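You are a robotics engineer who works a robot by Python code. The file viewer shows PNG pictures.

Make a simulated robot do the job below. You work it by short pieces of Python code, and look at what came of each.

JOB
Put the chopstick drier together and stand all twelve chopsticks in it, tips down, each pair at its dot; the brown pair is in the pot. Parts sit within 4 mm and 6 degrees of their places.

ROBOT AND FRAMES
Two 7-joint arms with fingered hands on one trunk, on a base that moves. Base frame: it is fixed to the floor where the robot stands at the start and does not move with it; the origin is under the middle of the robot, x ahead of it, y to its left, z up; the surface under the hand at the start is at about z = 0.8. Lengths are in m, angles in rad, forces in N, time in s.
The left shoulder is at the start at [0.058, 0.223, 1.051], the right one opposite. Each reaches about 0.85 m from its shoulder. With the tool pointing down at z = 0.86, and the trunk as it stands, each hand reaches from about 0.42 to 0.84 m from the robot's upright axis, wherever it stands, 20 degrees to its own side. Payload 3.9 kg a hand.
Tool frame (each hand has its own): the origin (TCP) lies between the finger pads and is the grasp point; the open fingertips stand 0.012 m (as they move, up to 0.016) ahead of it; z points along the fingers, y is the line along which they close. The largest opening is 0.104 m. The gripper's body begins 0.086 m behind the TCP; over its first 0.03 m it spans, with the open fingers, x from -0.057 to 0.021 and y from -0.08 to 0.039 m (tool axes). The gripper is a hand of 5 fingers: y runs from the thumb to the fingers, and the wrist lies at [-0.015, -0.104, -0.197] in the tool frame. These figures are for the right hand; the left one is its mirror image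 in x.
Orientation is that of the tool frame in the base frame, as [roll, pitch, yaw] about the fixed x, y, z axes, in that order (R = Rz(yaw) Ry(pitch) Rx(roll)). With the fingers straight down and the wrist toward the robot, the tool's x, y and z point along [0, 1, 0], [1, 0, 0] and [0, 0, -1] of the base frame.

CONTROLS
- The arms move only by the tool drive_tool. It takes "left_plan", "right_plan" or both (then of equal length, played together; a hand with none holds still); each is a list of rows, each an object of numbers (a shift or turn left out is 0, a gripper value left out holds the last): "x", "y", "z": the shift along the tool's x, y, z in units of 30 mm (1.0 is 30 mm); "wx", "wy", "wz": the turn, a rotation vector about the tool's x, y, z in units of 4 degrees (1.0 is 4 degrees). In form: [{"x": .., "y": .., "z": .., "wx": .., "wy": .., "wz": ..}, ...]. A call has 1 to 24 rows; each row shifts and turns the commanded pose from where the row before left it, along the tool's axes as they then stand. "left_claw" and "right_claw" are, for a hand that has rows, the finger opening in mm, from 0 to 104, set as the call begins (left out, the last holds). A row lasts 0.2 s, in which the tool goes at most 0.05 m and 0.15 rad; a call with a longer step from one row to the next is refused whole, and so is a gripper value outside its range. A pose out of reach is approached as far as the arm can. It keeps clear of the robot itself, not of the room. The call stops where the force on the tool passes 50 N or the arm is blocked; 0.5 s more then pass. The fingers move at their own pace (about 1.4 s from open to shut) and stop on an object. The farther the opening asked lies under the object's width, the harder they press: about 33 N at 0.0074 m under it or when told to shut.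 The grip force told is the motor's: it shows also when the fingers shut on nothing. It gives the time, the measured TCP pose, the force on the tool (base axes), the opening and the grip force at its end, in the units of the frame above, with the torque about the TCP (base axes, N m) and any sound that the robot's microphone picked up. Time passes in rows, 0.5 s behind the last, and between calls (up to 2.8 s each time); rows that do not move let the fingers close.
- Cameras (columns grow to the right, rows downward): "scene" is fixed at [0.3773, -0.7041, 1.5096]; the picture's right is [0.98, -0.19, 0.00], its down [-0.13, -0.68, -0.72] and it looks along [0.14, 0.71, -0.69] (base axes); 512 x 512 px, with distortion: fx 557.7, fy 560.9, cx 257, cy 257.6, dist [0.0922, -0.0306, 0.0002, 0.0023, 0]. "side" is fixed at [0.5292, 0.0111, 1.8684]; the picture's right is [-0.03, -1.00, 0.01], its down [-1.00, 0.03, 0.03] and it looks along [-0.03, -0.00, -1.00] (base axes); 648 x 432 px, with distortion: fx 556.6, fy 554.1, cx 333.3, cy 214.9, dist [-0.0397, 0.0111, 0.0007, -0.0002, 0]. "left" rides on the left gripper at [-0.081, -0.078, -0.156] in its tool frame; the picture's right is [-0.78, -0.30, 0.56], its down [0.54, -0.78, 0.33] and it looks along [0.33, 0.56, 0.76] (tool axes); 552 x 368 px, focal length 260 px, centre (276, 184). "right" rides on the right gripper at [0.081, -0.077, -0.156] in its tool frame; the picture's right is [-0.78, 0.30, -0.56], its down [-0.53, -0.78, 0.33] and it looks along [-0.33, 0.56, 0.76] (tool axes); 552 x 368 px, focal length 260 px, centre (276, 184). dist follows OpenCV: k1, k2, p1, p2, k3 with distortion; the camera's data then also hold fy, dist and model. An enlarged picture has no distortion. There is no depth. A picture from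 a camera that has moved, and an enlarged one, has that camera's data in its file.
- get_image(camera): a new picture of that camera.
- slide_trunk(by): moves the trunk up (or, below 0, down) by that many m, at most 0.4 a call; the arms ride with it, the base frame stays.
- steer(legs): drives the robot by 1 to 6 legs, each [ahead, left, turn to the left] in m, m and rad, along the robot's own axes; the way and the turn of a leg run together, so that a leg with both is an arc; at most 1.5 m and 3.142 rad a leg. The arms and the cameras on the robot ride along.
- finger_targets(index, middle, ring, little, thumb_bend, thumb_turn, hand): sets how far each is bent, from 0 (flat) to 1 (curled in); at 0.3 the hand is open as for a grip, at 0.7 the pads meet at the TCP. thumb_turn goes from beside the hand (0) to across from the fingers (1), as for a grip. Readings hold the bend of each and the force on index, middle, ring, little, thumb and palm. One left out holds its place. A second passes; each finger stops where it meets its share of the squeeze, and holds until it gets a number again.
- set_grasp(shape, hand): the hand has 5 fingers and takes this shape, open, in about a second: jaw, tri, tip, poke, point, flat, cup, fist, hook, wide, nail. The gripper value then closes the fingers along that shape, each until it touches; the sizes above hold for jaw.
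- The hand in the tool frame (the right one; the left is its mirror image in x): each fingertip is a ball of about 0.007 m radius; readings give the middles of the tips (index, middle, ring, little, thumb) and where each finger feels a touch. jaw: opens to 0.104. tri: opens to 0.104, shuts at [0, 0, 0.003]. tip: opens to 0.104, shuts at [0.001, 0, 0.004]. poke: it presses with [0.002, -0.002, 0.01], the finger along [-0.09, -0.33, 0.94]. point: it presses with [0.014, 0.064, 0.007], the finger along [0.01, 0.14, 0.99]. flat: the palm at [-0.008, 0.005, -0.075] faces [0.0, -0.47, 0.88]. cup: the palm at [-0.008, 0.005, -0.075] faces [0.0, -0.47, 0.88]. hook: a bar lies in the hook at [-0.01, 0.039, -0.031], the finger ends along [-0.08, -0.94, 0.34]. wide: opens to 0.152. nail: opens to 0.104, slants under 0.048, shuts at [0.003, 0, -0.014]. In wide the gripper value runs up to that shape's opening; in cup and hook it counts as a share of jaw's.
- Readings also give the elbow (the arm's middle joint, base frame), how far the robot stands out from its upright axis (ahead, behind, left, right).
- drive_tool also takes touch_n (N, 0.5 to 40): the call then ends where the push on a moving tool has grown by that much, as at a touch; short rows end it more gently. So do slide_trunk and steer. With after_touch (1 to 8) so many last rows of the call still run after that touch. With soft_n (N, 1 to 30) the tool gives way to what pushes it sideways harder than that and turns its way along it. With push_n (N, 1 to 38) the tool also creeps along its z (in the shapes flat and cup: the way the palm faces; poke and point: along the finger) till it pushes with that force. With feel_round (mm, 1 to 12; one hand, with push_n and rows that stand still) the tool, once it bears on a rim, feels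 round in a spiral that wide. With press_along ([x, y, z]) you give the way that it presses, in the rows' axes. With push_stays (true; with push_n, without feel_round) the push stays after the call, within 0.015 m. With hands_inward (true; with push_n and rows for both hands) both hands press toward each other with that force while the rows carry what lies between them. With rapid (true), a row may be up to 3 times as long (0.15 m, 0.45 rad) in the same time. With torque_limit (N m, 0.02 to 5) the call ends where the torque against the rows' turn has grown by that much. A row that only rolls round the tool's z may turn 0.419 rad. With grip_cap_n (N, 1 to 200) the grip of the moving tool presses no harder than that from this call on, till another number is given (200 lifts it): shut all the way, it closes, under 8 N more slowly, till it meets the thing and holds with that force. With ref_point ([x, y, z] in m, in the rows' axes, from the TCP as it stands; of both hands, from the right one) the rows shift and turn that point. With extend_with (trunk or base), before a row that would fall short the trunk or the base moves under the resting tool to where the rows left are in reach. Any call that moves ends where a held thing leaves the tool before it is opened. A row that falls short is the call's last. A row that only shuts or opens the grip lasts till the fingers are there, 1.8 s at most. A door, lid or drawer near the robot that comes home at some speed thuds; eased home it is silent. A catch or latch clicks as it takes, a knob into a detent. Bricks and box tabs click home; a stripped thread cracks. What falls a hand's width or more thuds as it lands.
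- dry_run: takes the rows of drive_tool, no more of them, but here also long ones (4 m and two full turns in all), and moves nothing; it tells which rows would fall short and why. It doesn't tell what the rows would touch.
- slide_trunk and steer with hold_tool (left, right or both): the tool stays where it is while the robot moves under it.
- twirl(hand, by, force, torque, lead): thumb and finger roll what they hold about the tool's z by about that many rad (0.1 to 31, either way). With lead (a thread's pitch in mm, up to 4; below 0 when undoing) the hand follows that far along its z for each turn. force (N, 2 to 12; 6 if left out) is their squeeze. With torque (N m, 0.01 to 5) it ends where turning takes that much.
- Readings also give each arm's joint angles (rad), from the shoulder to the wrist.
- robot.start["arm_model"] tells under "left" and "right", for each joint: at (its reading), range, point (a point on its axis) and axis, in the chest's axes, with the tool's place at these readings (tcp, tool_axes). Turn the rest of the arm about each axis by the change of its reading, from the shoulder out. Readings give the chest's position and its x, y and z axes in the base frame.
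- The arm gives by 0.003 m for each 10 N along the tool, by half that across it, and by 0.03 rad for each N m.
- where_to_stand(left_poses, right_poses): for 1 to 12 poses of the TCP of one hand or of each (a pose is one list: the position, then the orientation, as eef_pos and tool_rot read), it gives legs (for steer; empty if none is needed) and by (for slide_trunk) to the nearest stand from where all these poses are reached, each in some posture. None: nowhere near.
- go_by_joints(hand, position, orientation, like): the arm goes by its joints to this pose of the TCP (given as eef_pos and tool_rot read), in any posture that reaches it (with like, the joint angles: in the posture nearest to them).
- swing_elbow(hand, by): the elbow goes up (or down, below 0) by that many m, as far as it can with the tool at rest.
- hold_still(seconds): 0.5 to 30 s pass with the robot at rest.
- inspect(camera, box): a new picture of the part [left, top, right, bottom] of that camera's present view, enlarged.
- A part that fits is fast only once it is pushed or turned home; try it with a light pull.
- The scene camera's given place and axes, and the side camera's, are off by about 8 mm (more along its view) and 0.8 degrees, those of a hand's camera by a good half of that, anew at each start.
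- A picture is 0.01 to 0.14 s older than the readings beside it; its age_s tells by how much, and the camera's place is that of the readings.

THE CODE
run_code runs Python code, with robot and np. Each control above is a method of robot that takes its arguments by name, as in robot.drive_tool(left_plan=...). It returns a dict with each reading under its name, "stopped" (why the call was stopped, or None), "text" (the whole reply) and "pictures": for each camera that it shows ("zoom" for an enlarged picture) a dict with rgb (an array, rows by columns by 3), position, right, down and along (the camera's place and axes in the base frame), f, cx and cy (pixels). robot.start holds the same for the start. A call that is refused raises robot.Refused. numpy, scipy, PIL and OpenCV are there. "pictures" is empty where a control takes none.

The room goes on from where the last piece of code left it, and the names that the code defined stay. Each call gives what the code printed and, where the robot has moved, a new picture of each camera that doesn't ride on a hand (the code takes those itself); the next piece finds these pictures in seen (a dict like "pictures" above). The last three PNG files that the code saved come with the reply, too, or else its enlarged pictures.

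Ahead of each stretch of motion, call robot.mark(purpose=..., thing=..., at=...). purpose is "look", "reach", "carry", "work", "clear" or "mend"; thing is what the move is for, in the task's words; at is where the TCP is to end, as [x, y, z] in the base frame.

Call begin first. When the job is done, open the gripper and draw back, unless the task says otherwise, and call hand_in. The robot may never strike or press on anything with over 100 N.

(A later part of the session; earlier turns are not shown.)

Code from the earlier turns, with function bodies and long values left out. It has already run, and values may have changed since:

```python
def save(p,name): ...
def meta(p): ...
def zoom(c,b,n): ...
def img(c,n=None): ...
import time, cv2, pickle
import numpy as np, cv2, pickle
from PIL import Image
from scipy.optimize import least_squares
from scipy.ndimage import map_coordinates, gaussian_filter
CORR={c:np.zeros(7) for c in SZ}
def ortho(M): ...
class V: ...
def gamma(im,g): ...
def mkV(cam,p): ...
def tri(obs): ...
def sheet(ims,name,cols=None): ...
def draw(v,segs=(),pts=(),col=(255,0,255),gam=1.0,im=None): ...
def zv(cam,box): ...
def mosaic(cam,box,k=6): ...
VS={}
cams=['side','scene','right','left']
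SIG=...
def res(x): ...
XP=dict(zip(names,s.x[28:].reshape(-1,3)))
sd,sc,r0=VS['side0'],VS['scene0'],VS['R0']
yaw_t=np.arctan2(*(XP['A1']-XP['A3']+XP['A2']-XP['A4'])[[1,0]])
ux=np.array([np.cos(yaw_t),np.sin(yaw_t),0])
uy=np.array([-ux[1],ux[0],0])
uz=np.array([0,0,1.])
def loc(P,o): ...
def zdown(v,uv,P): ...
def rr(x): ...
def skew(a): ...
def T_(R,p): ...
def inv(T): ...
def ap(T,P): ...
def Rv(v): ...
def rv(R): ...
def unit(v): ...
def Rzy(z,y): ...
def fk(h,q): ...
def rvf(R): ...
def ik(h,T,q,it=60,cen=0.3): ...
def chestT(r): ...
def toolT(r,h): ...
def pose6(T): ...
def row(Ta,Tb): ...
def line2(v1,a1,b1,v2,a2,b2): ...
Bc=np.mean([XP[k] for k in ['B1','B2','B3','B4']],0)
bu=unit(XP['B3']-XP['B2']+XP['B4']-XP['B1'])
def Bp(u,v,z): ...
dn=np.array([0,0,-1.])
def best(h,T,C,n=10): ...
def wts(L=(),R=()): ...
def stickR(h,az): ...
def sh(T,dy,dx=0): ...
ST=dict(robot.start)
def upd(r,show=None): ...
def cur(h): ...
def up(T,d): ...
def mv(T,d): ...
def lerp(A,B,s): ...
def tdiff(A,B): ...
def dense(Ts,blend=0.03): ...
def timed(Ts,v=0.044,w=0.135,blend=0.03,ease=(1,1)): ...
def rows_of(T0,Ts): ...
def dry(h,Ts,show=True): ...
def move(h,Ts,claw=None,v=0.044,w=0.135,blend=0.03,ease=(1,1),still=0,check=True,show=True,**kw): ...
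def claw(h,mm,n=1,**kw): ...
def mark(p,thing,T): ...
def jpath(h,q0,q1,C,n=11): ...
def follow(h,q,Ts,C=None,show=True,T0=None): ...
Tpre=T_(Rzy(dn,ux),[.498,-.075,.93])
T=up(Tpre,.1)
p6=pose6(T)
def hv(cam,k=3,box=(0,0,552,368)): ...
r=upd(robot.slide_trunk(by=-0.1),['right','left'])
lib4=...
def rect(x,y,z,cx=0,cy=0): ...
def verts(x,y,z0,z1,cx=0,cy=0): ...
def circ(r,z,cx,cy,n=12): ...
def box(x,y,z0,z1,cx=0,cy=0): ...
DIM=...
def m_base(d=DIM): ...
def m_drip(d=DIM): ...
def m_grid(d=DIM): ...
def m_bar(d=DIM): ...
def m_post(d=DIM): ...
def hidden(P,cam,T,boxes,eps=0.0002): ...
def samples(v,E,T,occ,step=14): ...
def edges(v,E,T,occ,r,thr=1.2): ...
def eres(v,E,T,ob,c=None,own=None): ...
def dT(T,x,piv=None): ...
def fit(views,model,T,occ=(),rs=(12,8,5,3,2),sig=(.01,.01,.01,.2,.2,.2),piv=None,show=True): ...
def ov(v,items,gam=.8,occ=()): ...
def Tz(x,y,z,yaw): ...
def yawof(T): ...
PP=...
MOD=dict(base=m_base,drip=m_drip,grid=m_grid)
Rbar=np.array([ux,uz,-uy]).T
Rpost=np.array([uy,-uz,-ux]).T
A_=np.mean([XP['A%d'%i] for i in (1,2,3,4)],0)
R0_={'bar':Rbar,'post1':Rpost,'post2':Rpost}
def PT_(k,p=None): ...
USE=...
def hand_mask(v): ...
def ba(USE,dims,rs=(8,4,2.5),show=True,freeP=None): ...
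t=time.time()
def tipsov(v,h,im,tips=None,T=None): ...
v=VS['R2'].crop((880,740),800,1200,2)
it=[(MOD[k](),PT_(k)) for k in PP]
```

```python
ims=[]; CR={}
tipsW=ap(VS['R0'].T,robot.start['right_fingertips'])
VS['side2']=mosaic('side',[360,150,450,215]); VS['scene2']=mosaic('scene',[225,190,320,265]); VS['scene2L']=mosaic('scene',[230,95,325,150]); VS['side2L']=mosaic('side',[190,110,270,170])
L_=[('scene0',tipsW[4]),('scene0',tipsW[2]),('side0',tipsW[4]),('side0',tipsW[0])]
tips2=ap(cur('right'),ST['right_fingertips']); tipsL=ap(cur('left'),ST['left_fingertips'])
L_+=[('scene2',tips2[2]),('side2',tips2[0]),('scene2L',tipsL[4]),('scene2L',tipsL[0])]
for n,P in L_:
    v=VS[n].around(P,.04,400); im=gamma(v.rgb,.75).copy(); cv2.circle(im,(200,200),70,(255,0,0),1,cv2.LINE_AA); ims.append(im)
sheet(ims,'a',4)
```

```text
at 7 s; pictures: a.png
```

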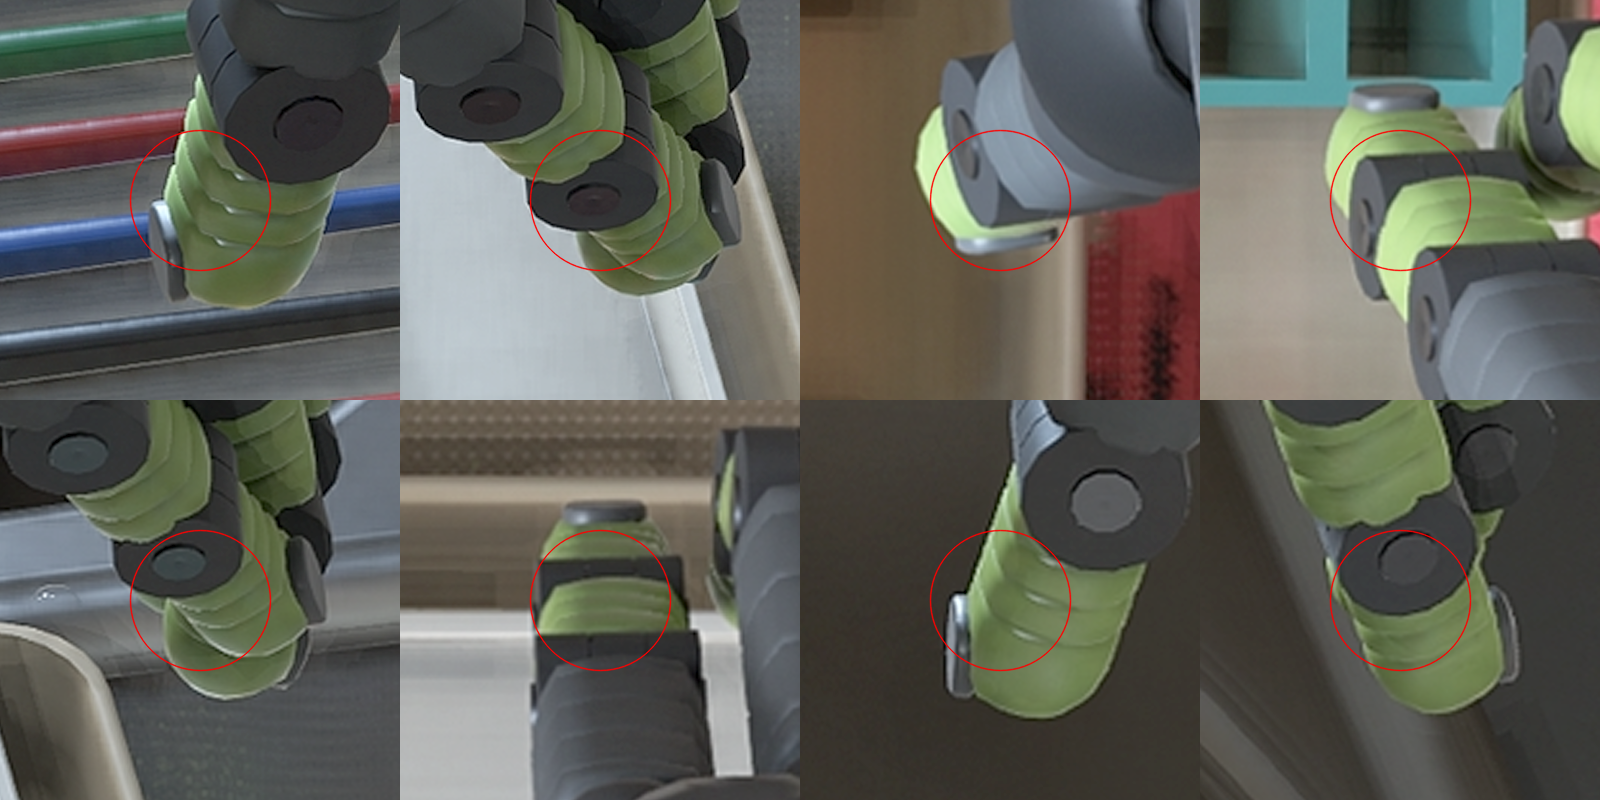

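```python
EXTRA=[]
for (n,P),uv,s in zip(L_,[(245,233),(255,222),(190,168),(197,172),(245,185),(205,182),(240,245),(235,243)],[.7,2,.7,.7,1.5,.7,.7,.7]):
    v=VS[n].around(P,.04,400); EXTRA.append((v,P,np.array(uv,float),s*10))
v=VS['R2'].crop((880,740),800,1200,2)
for i,uv in [(0,(376,131)),(1,(462,193)),(2,(560,243)),(4,(122,1010))]: EXTRA.append((v,tips2[i],np.array(uv,float),5.))
lib5=r'''
def ba(USE,dims,rs=(5,2.5),show=True):
    hvs=[n for n in USE if VS[n].cam in('left','right')]; ks=[k for k in PP if any(k in u for u in USE.values())]
    for r in rs:
        items={k:(MOD[k](),PT_(k)) for k in ks}
        obs={(n,k):edges(VS[n],items[k][0][0],items[k][1],[(items[j][1],items[j][0][1]) for j in USE[n]]+getattr(VS[n],'occ',[]),r) for n in USE for k in USE[n]}
        obs={a:b for a,b in obs.items() if len(b[0])}
        x0=np.concatenate([CORR[c] for c in cams]+[VS[n].own for n in hvs]+[PP[k] for k in ks]+[[DIM[d] for d in dims]]); sc=max(.5,r/5)
        def un(x):
            C={c:x[7*i:7*i+7] for i,c in enumerate(cams)}; i=28; O={n:x[i+6*j:i+6*j+6] for j,n in enumerate(hvs)}; i+=6*len(hvs)
            P={k:x[i+4*j:i+4*j+4] for j,k in enumerate(ks)}; i+=4*len(ks); D=dict(DIM); D.update(zip(dims,x[i:])); return C,O,P,D
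        cache={}
        def f(x):
            C,O,P,D=un(x); key=tuple(D[d] for d in dims)
            if key not in cache: cache[key]={k:MOD[k](D)[0] for k in ks}
            M=cache[key]; Tk={k:PT_(k,P[k]) for k in ks}
            e=np.concatenate([eres(VS[n],M[k],Tk[k],o,C[VS[n].cam],O.get(n)) for (n,k),o in obs.items()])
            pr=[C[c]/(np.array(SIG[c])*[1,1,1,1,1,1,.3]) for c in cams]+[O[n]/([.0007]*3+[.0003]*3) for n in hvs]+[[(D[d]-DIM[d])/.002 for d in dims]]+[[(P[k][j]-PP[k][j])/.05 for k in ks for j in range(4)]]
            pr+=[(v.proj(X,C[v.cam],np.zeros(6))-uv)/s for v,X,uv,s in EXTRA]
            return np.concatenate([e*.7]+pr),len(e)
        x=x0.copy()
        for it in range(4):
            r0_,ne=f(x); J=np.stack([(f(x+1e-6*np.eye(len(x))[i])[0]-r0_)/1e-6 for i in range(len(x))],1)
            w=np.ones(len(r0_)); w[:ne]=1/np.sqrt(1+(r0_[:ne]/.7/sc)**2); J*=w[:,None]; x=x-np.linalg.lstsq(J,r0_*w,rcond=None)[0]
        C,O,P,D=un(x); CORR.update(C); PP.update(P); DIM.update({k:float(v) for k,v in D.items()})
        for n in hvs: VS[n].own=O[n]
    sdv=un(np.sqrt(np.diag(np.linalg.inv(J.T@J))))
    if show:
        for c in cams: print(c,(CORR[c]*1000).round(1),'sd',(sdv[0][c]*1000).round(1))
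        for n in hvs: print(n,(VS[n].own*1000).round(2))
        for k in ks: print(k,PP[k],'sd',(sdv[2][k]*1000).round(1))
        print({d:round(DIM[d]*1000,2) for d in dims})
        print({n:round(float(np.median(np.concatenate([abs(eres(VS[n],MOD[k]()[0],PT_(k),o)) for (m,k),o in obs.items() if m==n]))),2) for n in USE})
        print('extra',np.round([np.linalg.norm(v.proj(X,None,np.zeros(6))-uv)/s for v,X,uv,s in EXTRA],1))
'''
open('lib5.py','w').write(lib5); exec(lib5)
ba(USE,[d for d in DIM if d not in('bH','kL','kT','tH','gH')])
```

```text
side [-4.3 -3.8 -5.7 -4.6  2.  -3.5  0. ] sd [1.3 1.1 1.1 1.1 1.3 1.4 0.9]
scene [ -2.   -6.4   2.7   2.5   0.1 -15.3  -0.2] sd [0.6 0.9 0.9 0.9 0.7 1.3 0.9]
right [ 0.3 -5.6  2.9 -1.2 -0.2 -5.  -0.1] sd [1.  0.9 1.  0.3 0.3 0.5 0.6]
left [ 1.8  6.2  1.6 -4.4 -3.2  4.2  0. ] sd [1.5 1.9 1.5 0.8 0.7 0.6 0.6]
R0 [-0.73  0.32  0.44  0.22  0.24  0.01]
L0 [-0.52  0.28  0.62  0.27  0.19  0.15]
R1 [-0.01 -0.34  0.01 -0.2  -0.01  0.41]
R2 [ 0.41 -0.12 -0.37 -0.11  0.08 -0.72]
L1 [ 0.56 -0.16 -0.58 -0.31 -0.22 -0.13]
base [ 0.6843 -0.1183  0.8269 -2.0692] sd [0.4 0.3 0.5 1.1]
drip [ 0.5262 -0.0766  0.8268 -1.5995] sd [0.3 0.3 0.5 1.2]
grid [ 0.5209 -0.2591  0.8352 -1.5996] sd [0.3 0.3 0.5 1.2]
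bar [ 0.3499 -0.2101  0.831  -0.001 ] sd [0.3 0.3 0.5 1.1]
post1 [ 0.419  -0.2492  0.831  -0.0006] sd [0.3 0.3 0.5 1.3]
post2 [ 0.4179 -0.2852  0.831  -0.0009] sd [0.3 0.4 0.5 1.2]
{'bL': 231.99, 'bW': 96.03, 'rL': 172.55, 'rW': 59.39, 'mO': 99.22, 'mL': 15.44, 'mW': 41.47, 'dP': 28.05, 'dV': -38.85, 'dR': 7.06, 'dZ': 0.33, 'tL': 169.19, 'tW': 55.89, 'tw': 2.75, 'gL': 161.24, 'gW': 47.71, 'gw': 3.36, 'gm': 5.09, 'aL': 232.36, 'aW': 56.2, 'aT': 11.84, 'amL': 15.32, 'amW': 33.21, 'hR': 5.79, 'hV': 13.98, 'pL': 125.42, 'pW': 57.41, 'pT': 13.26, 'plL': 17.92, 'plW': 40.84, 'puL': 32.29, 'puW': 32.68, 'phZ': 12.06, 'ph': 8.89}
{'side0': 0.26, 'scene0': 0.18, 'R0': 0.16, 'L0': 0.43, 'R1': 0.13, 'R2': 0.15, 'L1': 0.3}
extra [1.3 1.3 0.5 0.5 3.3 1.1 1.5 1.  0.7 0.4 0.9 3.1]
at 7 s; pictures: none, as the robot has not moved
```

```python
Td=PT_('drip'); ux=Td[:3,1].copy(); uy=-Td[:3,0].copy(); print(ux,uy)
Tg=T_(Rzy(dn,ux),ap(Td,[-.003,-(DIM['tW']-DIM['tw'])/2,-.0045])); print(Tg[:3,3])
TB=PT_('base'); Bc=TB[:3,3].copy(); bu=TB[:3,0].copy(); bv=TB[:3,1].copy()
Tput=TB@T_(np.eye(3),[0,0,.0175])@inv(Td)@Tg
dry('right',[Tg,up(Tg,.05),up(Tput,.04),Tput])
mark('reach','drip tray',Tg)
move('right',up(Tg,.022),claw=14,v=.018)
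print(ST['right_fingertips'],ST['right_bend'])
v=hv('right',3,(92,100,460,340)); VS['R3']=v
Tf=fit([v],m_drip(),Td,sig=(.004,.004,.004,.01,.01,.01))
Image.fromarray(tipsov(v,'right',ov(v,[(m_drip(),Td)]))).save('a.png')
s=zv('scene',[235,240,320,325]); s.save('b',.75)
```

```text
[ 0.9996 -0.0287  0.    ] [ 0.0287  0.9996 -0.    ]
[ 0.4997 -0.0729  0.8223]
dry: every row is in reach
t=9.3 right p=[0.5015, -0.0744, 0.8431] F=[-0.1, 0.1, 0.0] M=[-0.02, -0.01, 0.01] open=0.0143 grip=0.0 ff=[0.0, 0.1, 0.0, 0.1, 0.0, 0.0] q=[2.14, 0.58, -1.38, 2.15, 1.23, -1.74, 1.54]
  rows 8 err mm [ 1.8 -1.5 -1.2] deg [ 0.1  -0.38  0.05]
[[0.0058, 0.0148, 0.0043], [-0.0109, 0.0139, 0.0034], [-0.027, 0.0147, 0.0], [-0.0428, 0.0155, -0.0116], [0.0004, -0.0144, 0.0034]] [0.65, 0.65, 0.64, 0.65, 0.64, 1.0]
fit: shift mm [ 0.78 -0.67 -1.26] deg [-0.11 -0.01 -0.08] sd [0.29 0.11 0.51 0.3  0.35 0.18] [(135, 0.25)]
at 9 s; pictures: scene, side, a.png, b.png
```

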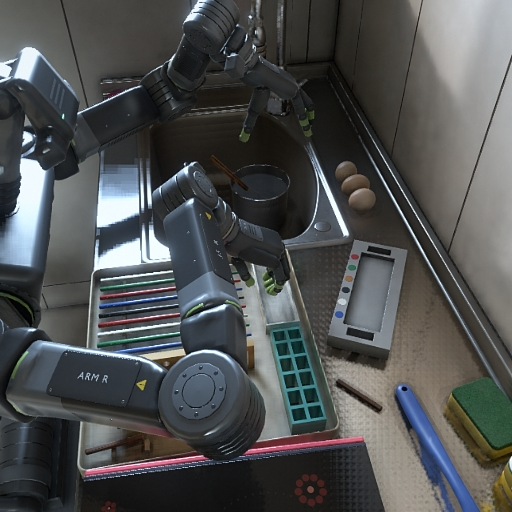

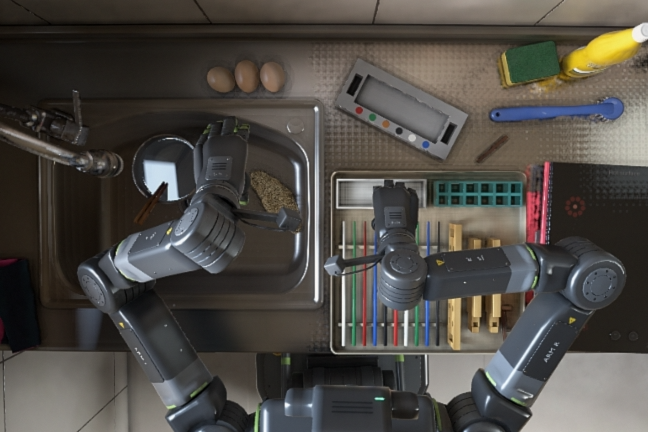

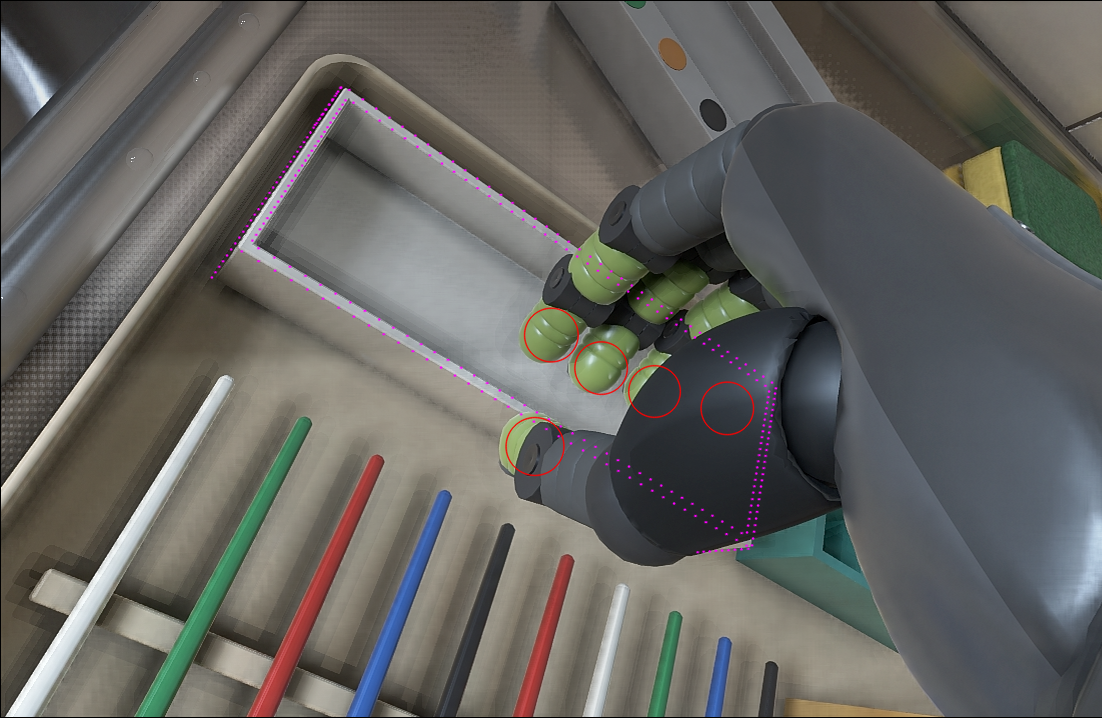

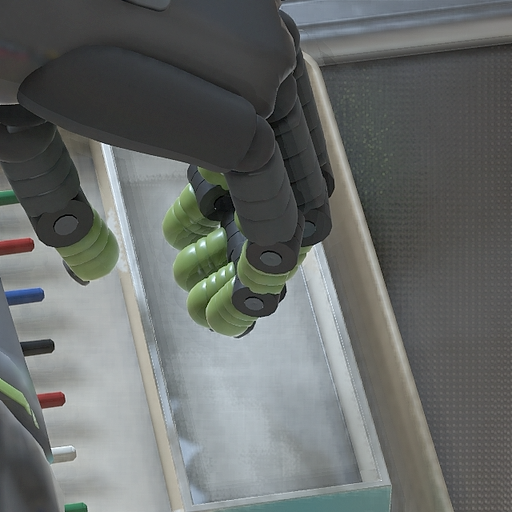

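```python
Tn=cur('right'); Ti=inv(Tn)
for n,uv,x in [('thumb IP cap',(65,222),-.0085),('thumb tip',(93,256),0),('thumb MP',(20,130),-.008),('little DIP cap',(253,303),-.050),('little PIP cap',(269,258),-.050),('little tip',(228,314),-.043),('index tip',(186,226),.006),('index DIP cap',(218,204),-.001),('mid PIP cap',(310,226),-.019)]:
    print(n,(ap(Ti,s.onplane(uv,ap(Tn,[x,0,0]),Tn[:3,0]))*1000).round(1))
for n,uv,x in [('index DIP cap',(556,280),.0125),('index PIP cap',(620,213),.014),('thumb IP cap',(531,460),.0085)]:
    print(n,(ap(Ti,v.onplane(uv,ap(Tn,[x,0,0]),Tn[:3,0]))*1000).round(1))
lib6=r'''
CMD={}
def move(h,Ts,claw=None,v=0.044,w=0.135,blend=0.03,ease=(1,1),still=0,check=True,show=True,ref=None,**kw):
    if not isinstance(Ts,list): Ts=[Ts]
    if ref is None: ref='cmd' if (tdiff(cur(h),Ts[-1])[0]>.08 or tdiff(cur(h),Ts[-1])[1]>.3) else 'meas'
    if h not in CMD or tdiff(CMD[h],cur(h))[0]>.004 or tdiff(CMD[h],cur(h))[1]>.03: CMD[h]=cur(h)
    T0=CMD[h] if ref=='cmd' else cur(h)
    P=timed([T0]+Ts,v,w,blend,ease); P+= [P[-1]]*still
    if check:
        k=int(np.ceil(len(P)/24)); sub=P[::-1][::k][::-1]
        r=robot.dry_run(**{h+'_plan':rows_of(T0,sub)})
        if 'every row is in reach' not in r['text']: print(len(sub),r['text'].split('\n')[0]); raise RuntimeError('would fall short')
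    R=rows_of(T0,P); C0_=CMD[h]
    for part in np.array_split(np.arange(len(P)),int(np.ceil(len(P)/24))):
        a={h+'_plan':[R[i] for i in part]}
        if claw is not None and part[0]==0: a[h+'_claw']=float(claw)
        r=upd(robot.drive_tool(**a,**kw),h if show and (part[-1]==len(P)-1) else None)
        if r.get('stopped'):
            if part[-1]!=len(P)-1: upd(dict(r,stopped=None),h)
            break
    CMD[h]=cur(h) if (r.get('stopped') or any(k in kw for k in('push_n','soft_n'))) else C0_@inv(T0)@P[-1]
    if show: print('  rows',len(P),'err mm',((cur(h)[:3,3]-Ts[-1][:3,3])*1000).round(1),'deg',np.degrees(rv(cur(h)[:3,:3]@Ts[-1][:3,:3].T)).round(2),'meas-cmd',((cur(h)[:3,3]-CMD[h][:3,3])*1000).round(1))
    return r
def tips(h): print('tips',(np.array(ST[h+'_fingertips'])*1000).round(1).tolist(),{k:v for k,v in ST.items() if k.startswith(h) and 'touch' in k})
'''
open('lib6.py','w').write(lib6); exec(lib6)
Tg=T_(Rzy(dn,ux),ap(Tf,[-.002,-(DIM['tW']-DIM['tw'])/2+.0005,-.0042]))
move('right',Tg,v=.012)
r=claw('right',0,grip_cap_n=15); print(r['text'][r['text'].find('right_eef'):][:900])
```

```text
thumb IP cap [ -8.5 -22.7 -19.1]
thumb tip [ -0.  -14.1   4.8]
thumb MP [ -8.  -33.7 -55.7]
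little DIP cap [-50.   21.5 -22.4]
little PIP cap [-50.   25.6 -39. ]
little tip [-43.   16.2 -11.6]
index tip [ 6.  13.4  3.8]
index DIP cap [ -1.   21.2 -10.7]
mid PIP cap [-19.   43.5 -16.2]
index DIP cap [12.5 26.  -1.6]
index PIP cap [ 14.   35.9 -26.4]
thumb IP cap [  8.5 -24.1 -12.8]
t=10.9 right p=[0.4995, -0.0737, 0.8208] F=[0.5, -1.0, -0.3] M=[0.03, 0.01, -0.03] open=0.0143 grip=0.0 ff=[0.0, 0.0, 0.0, 0.1, 0.0, 0.0] q=[2.09, 0.58, -1.42, 2.18, 1.18, -1.7, 1.56]
  rows 5 err mm [-1.5  0.8 -0.5] deg [0.29 0.25 0.05] meas-cmd [-1.5  0.8 -0.5]
t=12.0 right p=[0.4994, -0.0733, 0.8205] F=[0.2, 0.2, -0.4] M=[0.0, -0.03, 0.07] open=0.0007 grip=14.8 ff=[7.3, 2.2, 1.6, 0.0, 11.3, 0.0] q=[2.09, 0.58, -1.42, 2.18, 1.18, -1.7, 1.56]
right_eef_pos: [0.4994, -0.0733, 0.8205]
right_tool_rot: [-3.136, -0.003, 1.545]
right_force: [0.2, 0.2, -0.4]
right_mean force: [0.24, 0.1, 0.22]
right_wrist_torque: [0.0, -0.03, 0.07]
right_opening: 0.0007
right_grasp_force: 14.8
right_shape: jaw
right_bend: [0.7, 0.71, 0.71, 0.71, 0.69, 1.0]
right_finger forces: [7.3, 2.2, 1.6, 0.0, 11.3, 0.0]
right_fingertips: [[0.0062, 0.0049, 0.0039], [-0.0114, 0.0058, 0.0037], [-0.0273, 0.0043, 0.001], [-0.0428, 0.0034, -0.0115], [0.0012, -0.0074, 0.002]]
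right_touch: [[0.0067, 0.0008, 0.005], [-0.0107, -0.0001, 0.0026], [-0.0287, -0.002, 0.0009], -, [-0.0011, -0.0033, 0.0017]]
right_joint angles: [2.094, 0.585, -1.424, 2.176, 1.178, -1.703, 1.562]
right_elbow: [0.3841, -0.3895, 0.9802]
right joints allow a turn about the tool's z of: [2.269, -4.189]
trunk travel left (down, up): [-0.075, 0.316]
robot x, y, heading: [-0.0002, -0.0, -0.005]
stands
at 12 s; pictures: scene, side
```

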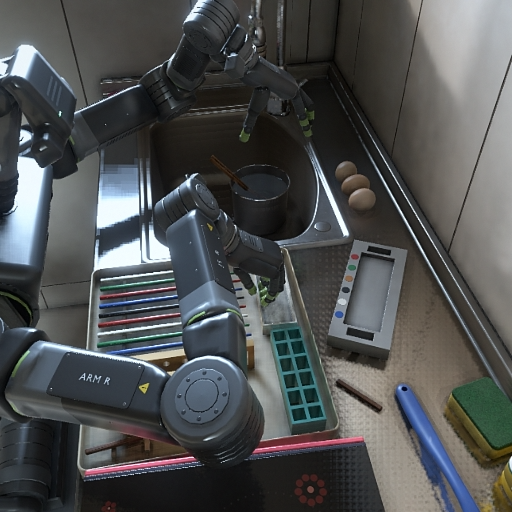

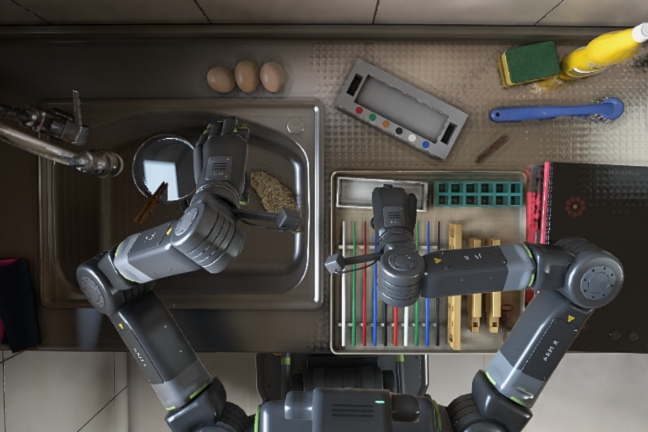

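```python
v=hv('right',3,(92,100,460,340)); VS['R4']=v
Image.fromarray(tipsov(v,'right',ov(v,[(m_drip(),Tf)]))).save('a.png')
s=zv('scene',[235,240,320,325]); s.save('b',.75)
s2=zv('side',[325,160,440,225]); s2.save('c',.75)
```

```text
at 12 s; pictures: a.png, b.png, c.png
```

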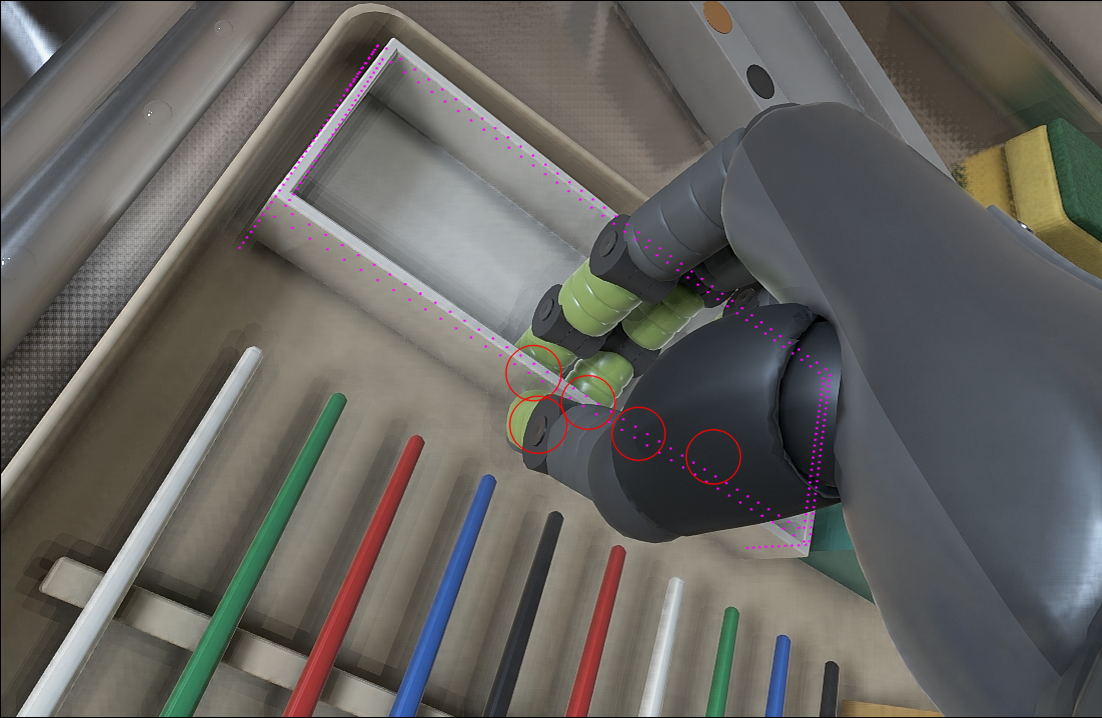

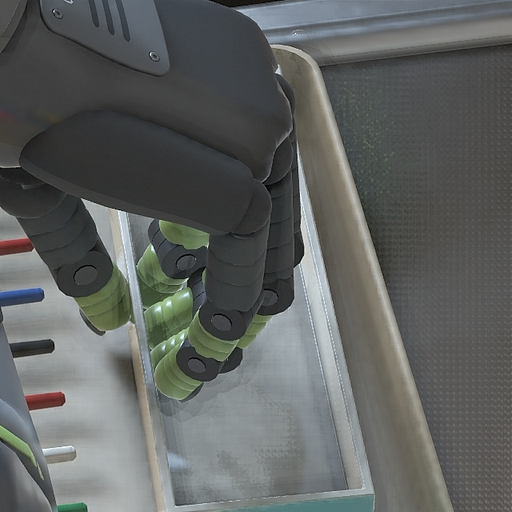

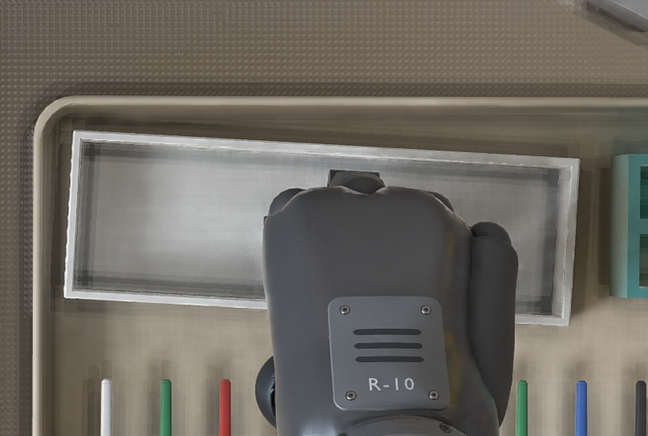

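```python
T1=fit([v,s,s2],m_drip(),dT(Tf,np.array([0,0,0.001,0,0.03,-.05])),rs=(16,10,6,3,2))
G=inv(cur('right'))@T1; print('in hand',G[:3,3],np.degrees(rv(G[:3,:3]@(inv(Tg)@Tf)[:3,:3].T)))
Tgoal=TB@T_(np.eye(3),[0,0,.0175])
Tput=Tgoal@inv(G); print(Tput[:3,3])
mark('carry','drip tray',Tput)
move('right',[up(cur('right'),.045),up(Tput,.04),up(Tput,.020)],blend=.02)
v=hv('right',3,(92,60,400,330)); VS['R5']=v
s=zv('scene',[315,215,430,350]); s2=zv('side',[325,50,480,165])
T2=fit([v,s,s2],m_drip(),cur('right')@G,rs=(16,10,6,3,2))
it=[(m_drip(),T2),(m_base(),TB)]
Image.fromarray(ov(v,it)).save('a.png'); sheet([ov(s,it),ov(s2,it)],'b')
D=inv(TB)@T2; print(D[:3,3],np.degrees(rv(D[:3,:3])))
```

```text
fit: shift mm [-1.89 -0.35  2.3 ] deg [-0.16 -0.15 -0.03] sd [0.07 0.08 0.14 0.13 0.22 0.06] [(143, 0.37), (117, 0.87), (156, 0.36)]
in hand [-0.0036  0.0258 -0.0085] [ 1.2355 -0.3594  3.0705]
[ 0.6628 -0.104   0.8354]
t=14.2 right p=[0.661, -0.1037, 0.8543] F=[-0.2, -0.6, -0.3] M=[0.03, -0.02, -0.03] open=0.0 grip=15.0 ff=[9.1, 2.7, 1.4, 0.0, 13.7, 0.0] q=[2.12, 0.4, -1.48, 1.51, 1.08, -1.71, 1.47]
  rows 8 err mm [-1.8  0.3 -1.1] deg [-0.07  0.48 -0.02] meas-cmd [-1.8  0.3 -1.1]
fit: shift mm [ 1.   -2.96 -4.48] deg [ 1.96  8.06 -6.62] sd [0.11 0.11 0.17 0.22 0.25 0.11] [(116, 0.77), (81, 0.38), (102, 0.65)]
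[0.0027 0.0006 0.0317] [-8.4201 -2.3963 -6.6329]
at 14 s; pictures: scene, side, a.png, b.png
```

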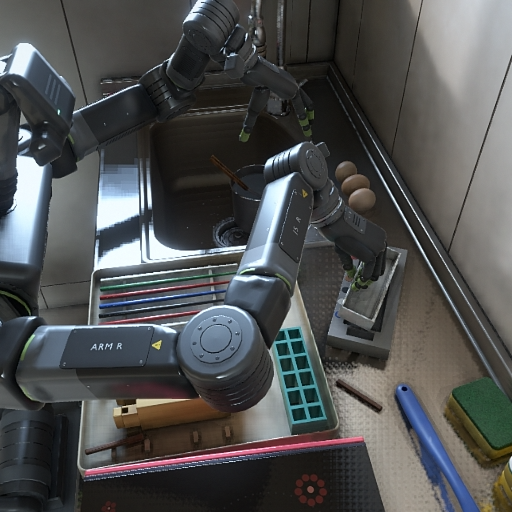

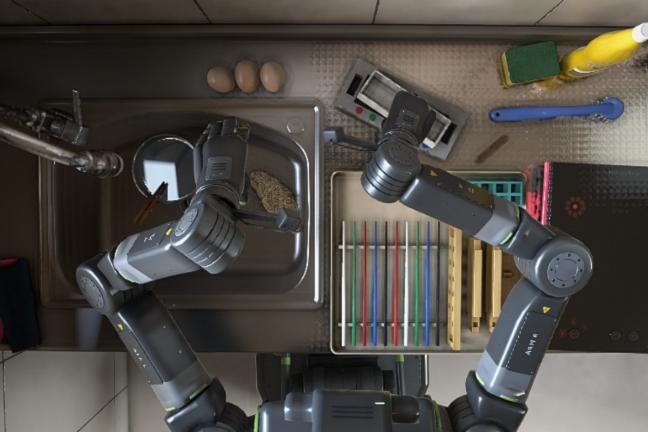

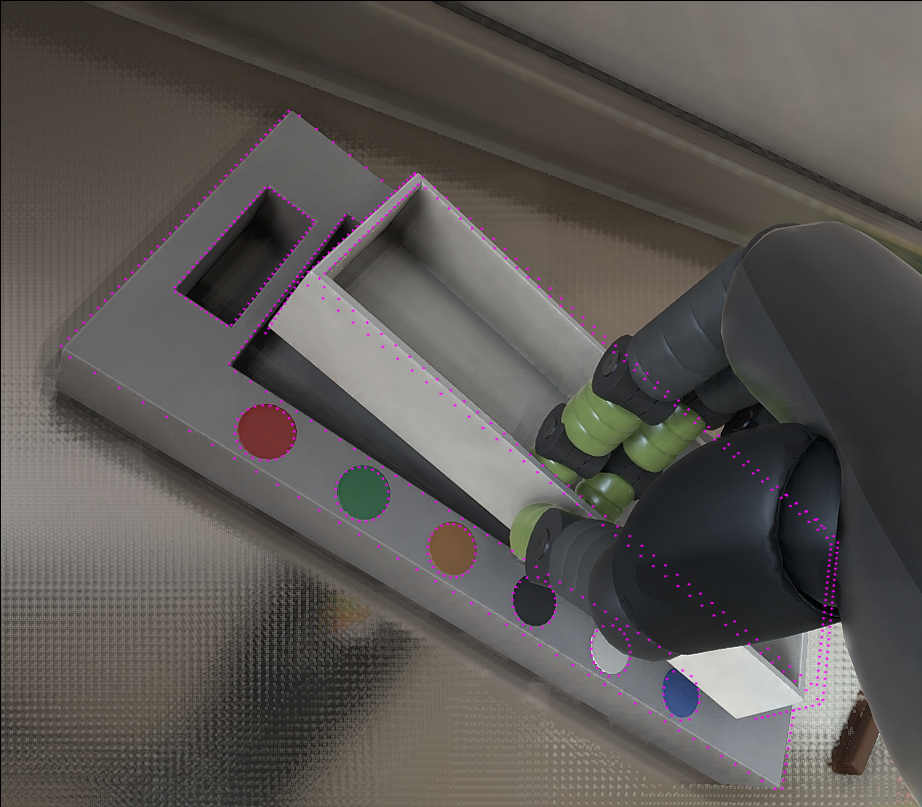

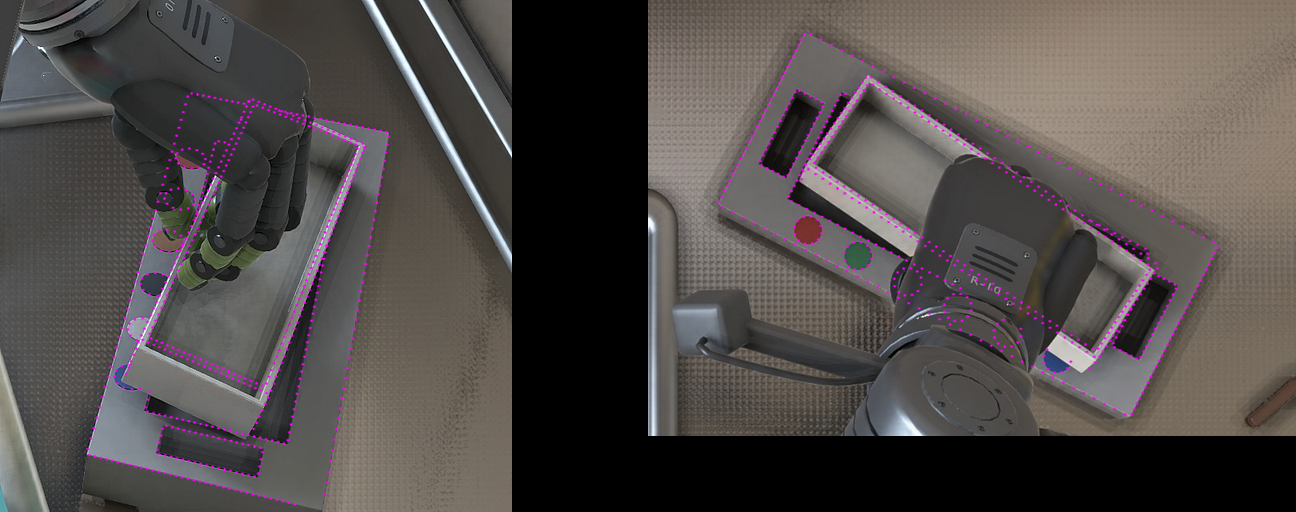

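```python
def pnp(obs,T0,sig=(.05,.05,.05,1,1,1)):
    f=lambda x: np.r_[np.concatenate([v.proj(ap(dT(T0,x),P))-np.array(uv) for v,P,uv in obs]),x/np.array(sig)]
    s=least_squares(f,np.zeros(6),x_scale=.01); print('pnp res',abs(s.fun[:-6]).max().round(1)); return dT(T0,s.x)
L,W,H=DIM['tL']/2,DIM['tW']/2,DIM['tH']
T2=pnp([(v,[-L,W,0],(418,173)),(s,[-L,W,0],(361,144)),(s2,[-L,W,0],(219,77)),(v,[-L,-W,0],(312,270)),(s2,[-L,-W,0],(159,165)),(s,[L,W,0],(262,402)),(s2,[L,W,0],(504,270)),(v,[L,-W,0],(803,701)),(s,[L,-W,0],(138,347)),(s2,[L,-W,0],(445,358))],T2)
print('bottom corner',ap(inv(T2),tri([(v,(737,718)),(s,(125,386))])[0]))
T2=fit([v,s,s2],m_drip(),T2,rs=(4,3,2))
fit([v],m_base(),TB,occ=[(T2,m_drip()[1])],rs=(4,3,2),sig=(.002,.002,.002,.003,.003,.003)); fit([s,s2],m_base(),TB,occ=[(T2,m_drip()[1])],rs=(4,3,2))
D=inv(TB)@T2; print(D[:3,3],np.degrees(rv(D[:3,:3])))
print('corners above base',ap(D,[[a*L,b*W,-H] for a in(-1,1) for b in (-1,1)]))
G=inv(cur('right'))@T2; print(G[:3,3]); tips('right'); print(ap(inv(G),ST['right_fingertips']))
Tput=Tgoal@inv(G); print(Tput); dry('right',[up(Tput,.012),Tput])
Image.fromarray(ov(v,[(m_drip(),T2)])).save('a.png')
```

```text
pnp res 6.7
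bottom corner [ 0.0854 -0.0253 -0.0248]
fit: shift mm [-0.13 -0.23  0.34] deg [-0.64 -0.16 -0.15] sd [0.11 0.11 0.15 0.17 0.17 0.1 ] [(150, 0.62), (96, 0.37), (98, 0.38)]
fit: shift mm [ 0.86 -0.74 -1.09] deg [0.06 0.05 0.06] sd [0.1  0.08 0.2  0.13 0.13 0.07] [(203, 0.21)]
fit: shift mm [ 0.03 -0.05 -0.02] deg [-0.05 -0.05  0.03] sd [0.1  0.12 0.25 0.2  0.32 0.07] [(160, 0.29), (177, 0.28)]
[0.0031 0.0004 0.0295] [-12.0987   0.7847  -6.7805]
corners above base [[-0.0848 -0.0218  0.0115]
 [-0.0783  0.0324 -0.0002]
 [ 0.0832 -0.0419  0.0113]
 [ 0.0897  0.0124 -0.0004]]
[-0.0063  0.0276 -0.0017]
tips [[5.6, 6.7, 4.8], [-11.4, 5.8, 3.7], [-27.2, 2.9, -1.0], [-42.7, 2.0, -11.7], [0.9, -6.4, 2.1]] {'right_touch': [[0.0059, 0.0017, 0.0039], [-0.0112, 0.0003, 0.0022], [-0.0272, -0.0029, -0.0006], None, [-0.0002, -0.0024, 0.0035]]}
[[-0.0081 -0.0206 -0.0114]
 [ 0.0088 -0.0188 -0.0099]
 [ 0.0248 -0.02   -0.0054]
 [ 0.0403 -0.0206  0.0053]
 [-0.0012 -0.033  -0.0115]]
[[ 0.3222  0.9257  0.1983  0.6612]
 [ 0.946  -0.3073 -0.103  -0.1041]
 [-0.0344  0.2208 -0.9747  0.8364]
 [ 0.      0.      0.      1.    ]]
dry: every row is in reach
at 14 s; pictures: scene, side, a.png
```

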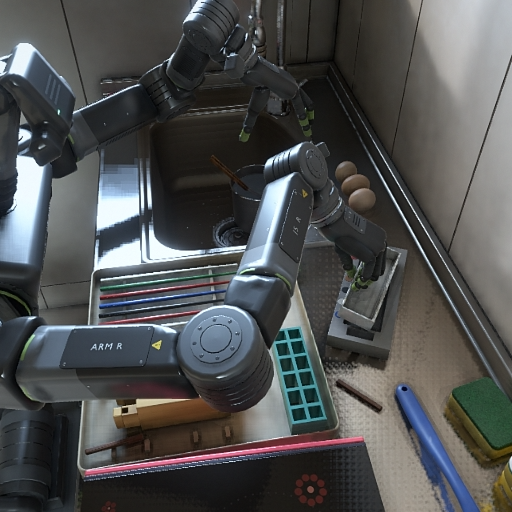

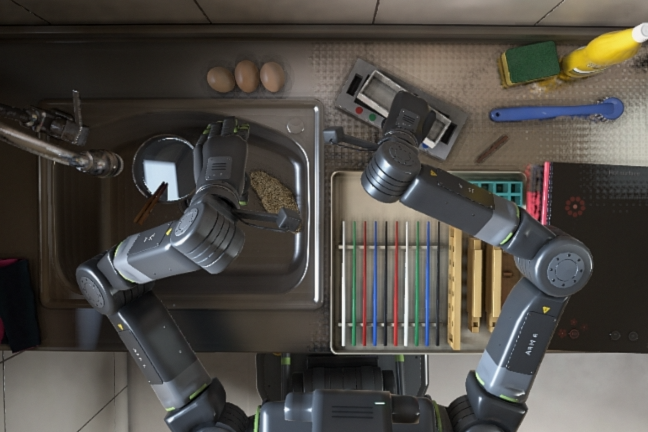

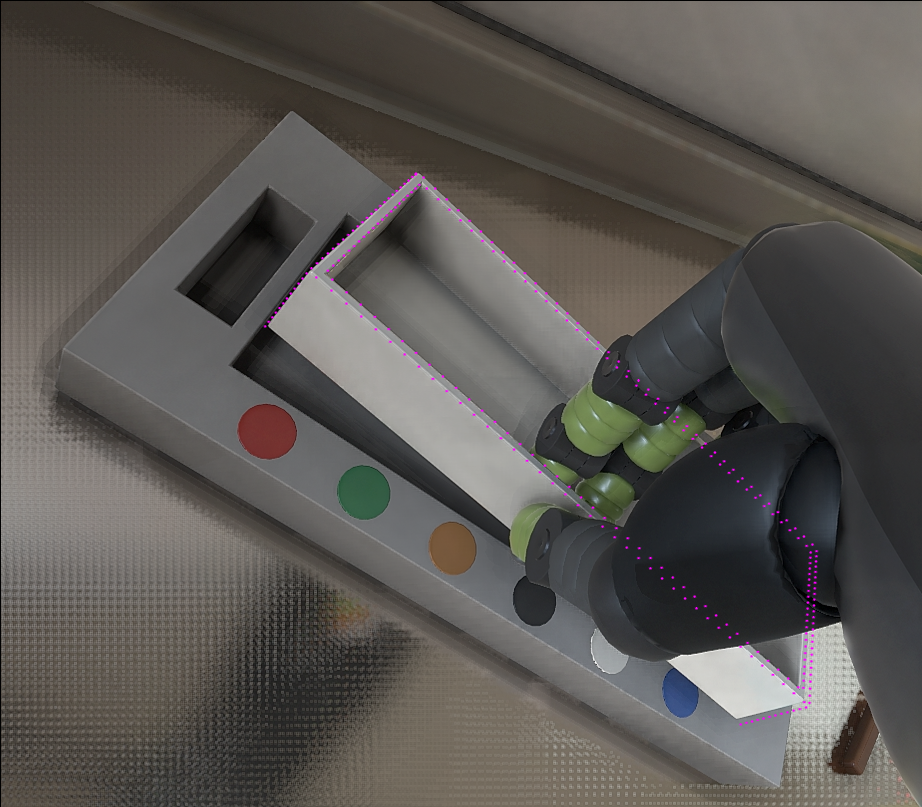

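```python
def selfcal(v,occ=(),rs=(8,5,3,2),parts=None,show=True):
    """correct this hand view's own pose from the base (and other known parts) seen in it"""
    parts=parts or [(m_base(),TB)]
    E=np.concatenate([ap(inv(TB)@T,m[0]) for m,T in parts])
    T=fit([v],(E,[]),TB,occ=list(occ)+[(T,m[1]) for m,T in parts],rs=rs,sig=(.0015,.0015,.0015,.003,.003,.003),show=show)
    p,R,_=v.pose(); Cn=TB@inv(T)@T_(R,p); c=CORR[v.cam]
    v.own=np.r_[rv(v.R.T@Cn[:3,:3])-c[:3],v.R.T@(Cn[:3,3]-v.pos)-c[3:6]]; return v
selfcal(v,[(T2,m_drip()[1])]); T2=fit([v,s,s2],m_drip(),T2,rs=(4,3,2)); G=inv(cur('right'))@T2; Tput=Tgoal@inv(G)
move('right',up(Tput,.012),w=.08)
def look_drip(T):
    global v,s,s2
    v=hv('right',3,(92,60,400,330)); s=zv('scene',[315,215,430,350]); s2=zv('side',[325,50,480,165])
    selfcal(v,[(T,m_drip()[1])]); T=fit([v,s,s2],m_drip(),T,rs=(16,10,6,3,2))
    it=[(m_drip(),T),(m_base(),TB)]
    Image.fromarray(ov(v,it)).save('a.png'); sheet([ov(s,it),ov(s2,it)],'b')
    D=inv(TB)@T; print(D[:3,3],np.degrees(rv(D[:3,:3]))); print('corners',ap(D,[[a*L,b*W,-H] for a in(-1,1) for b in (-1,1)])); return T
T3=look_drip(cur('right')@G); VS['R6']=v
```

```text
fit: shift mm [-0.07  0.04 -0.07] deg [ 0. -0. -0.] sd [1.14 1.4  1.14 0.16 0.17 0.15] [(13, 0.21)]
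fit: shift mm [-0.05 -0.08  0.18] deg [0.01 0.07 0.01] sd [0.11 0.1  0.15 0.18 0.17 0.1 ] [(145, 0.54), (96, 0.38), (97, 0.46)]
t=15.8 right p=[0.6621, -0.1037, 0.8484] F=[1.0, 0.3, -2.0] M=[0.05, 0.01, 0.02] open=0.0 grip=14.9 ff=[9.1, 2.4, 1.8, 0.1, 13.3, 0.1] q=[2.15, 0.44, -1.58, 1.69, 0.9, -1.65, 1.5]
  rows 6 err mm [0.9 0.3 0.2] deg [-0.03 -0.09 -0.25] meas-cmd [-1.   0.6 -1. ]
fit: shift mm [ 0.04  0.62 -0.17] deg [ 0.    0.01 -0.01] sd [1.17 0.38 0.96 0.17 0.17 0.14] [(25, 0.06)]
fit: shift mm [ 0.25 -0.71 -1.06] deg [ 0.5   3.02 -0.57] sd [0.11 0.11 0.14 0.18 0.18 0.11] [(124, 0.63), (94, 0.53), (108, 0.32)]
[-0.0001  0.0011  0.0286] [-2.8032 -0.9914 -0.8262]
corners [[-0.0846 -0.0268  0.004 ]
 [-0.0838  0.029   0.0013]
 [ 0.0845 -0.0292  0.007 ]
 [ 0.0853  0.0267  0.0043]]
at 16 s; pictures: scene, side, a.png, b.png
```

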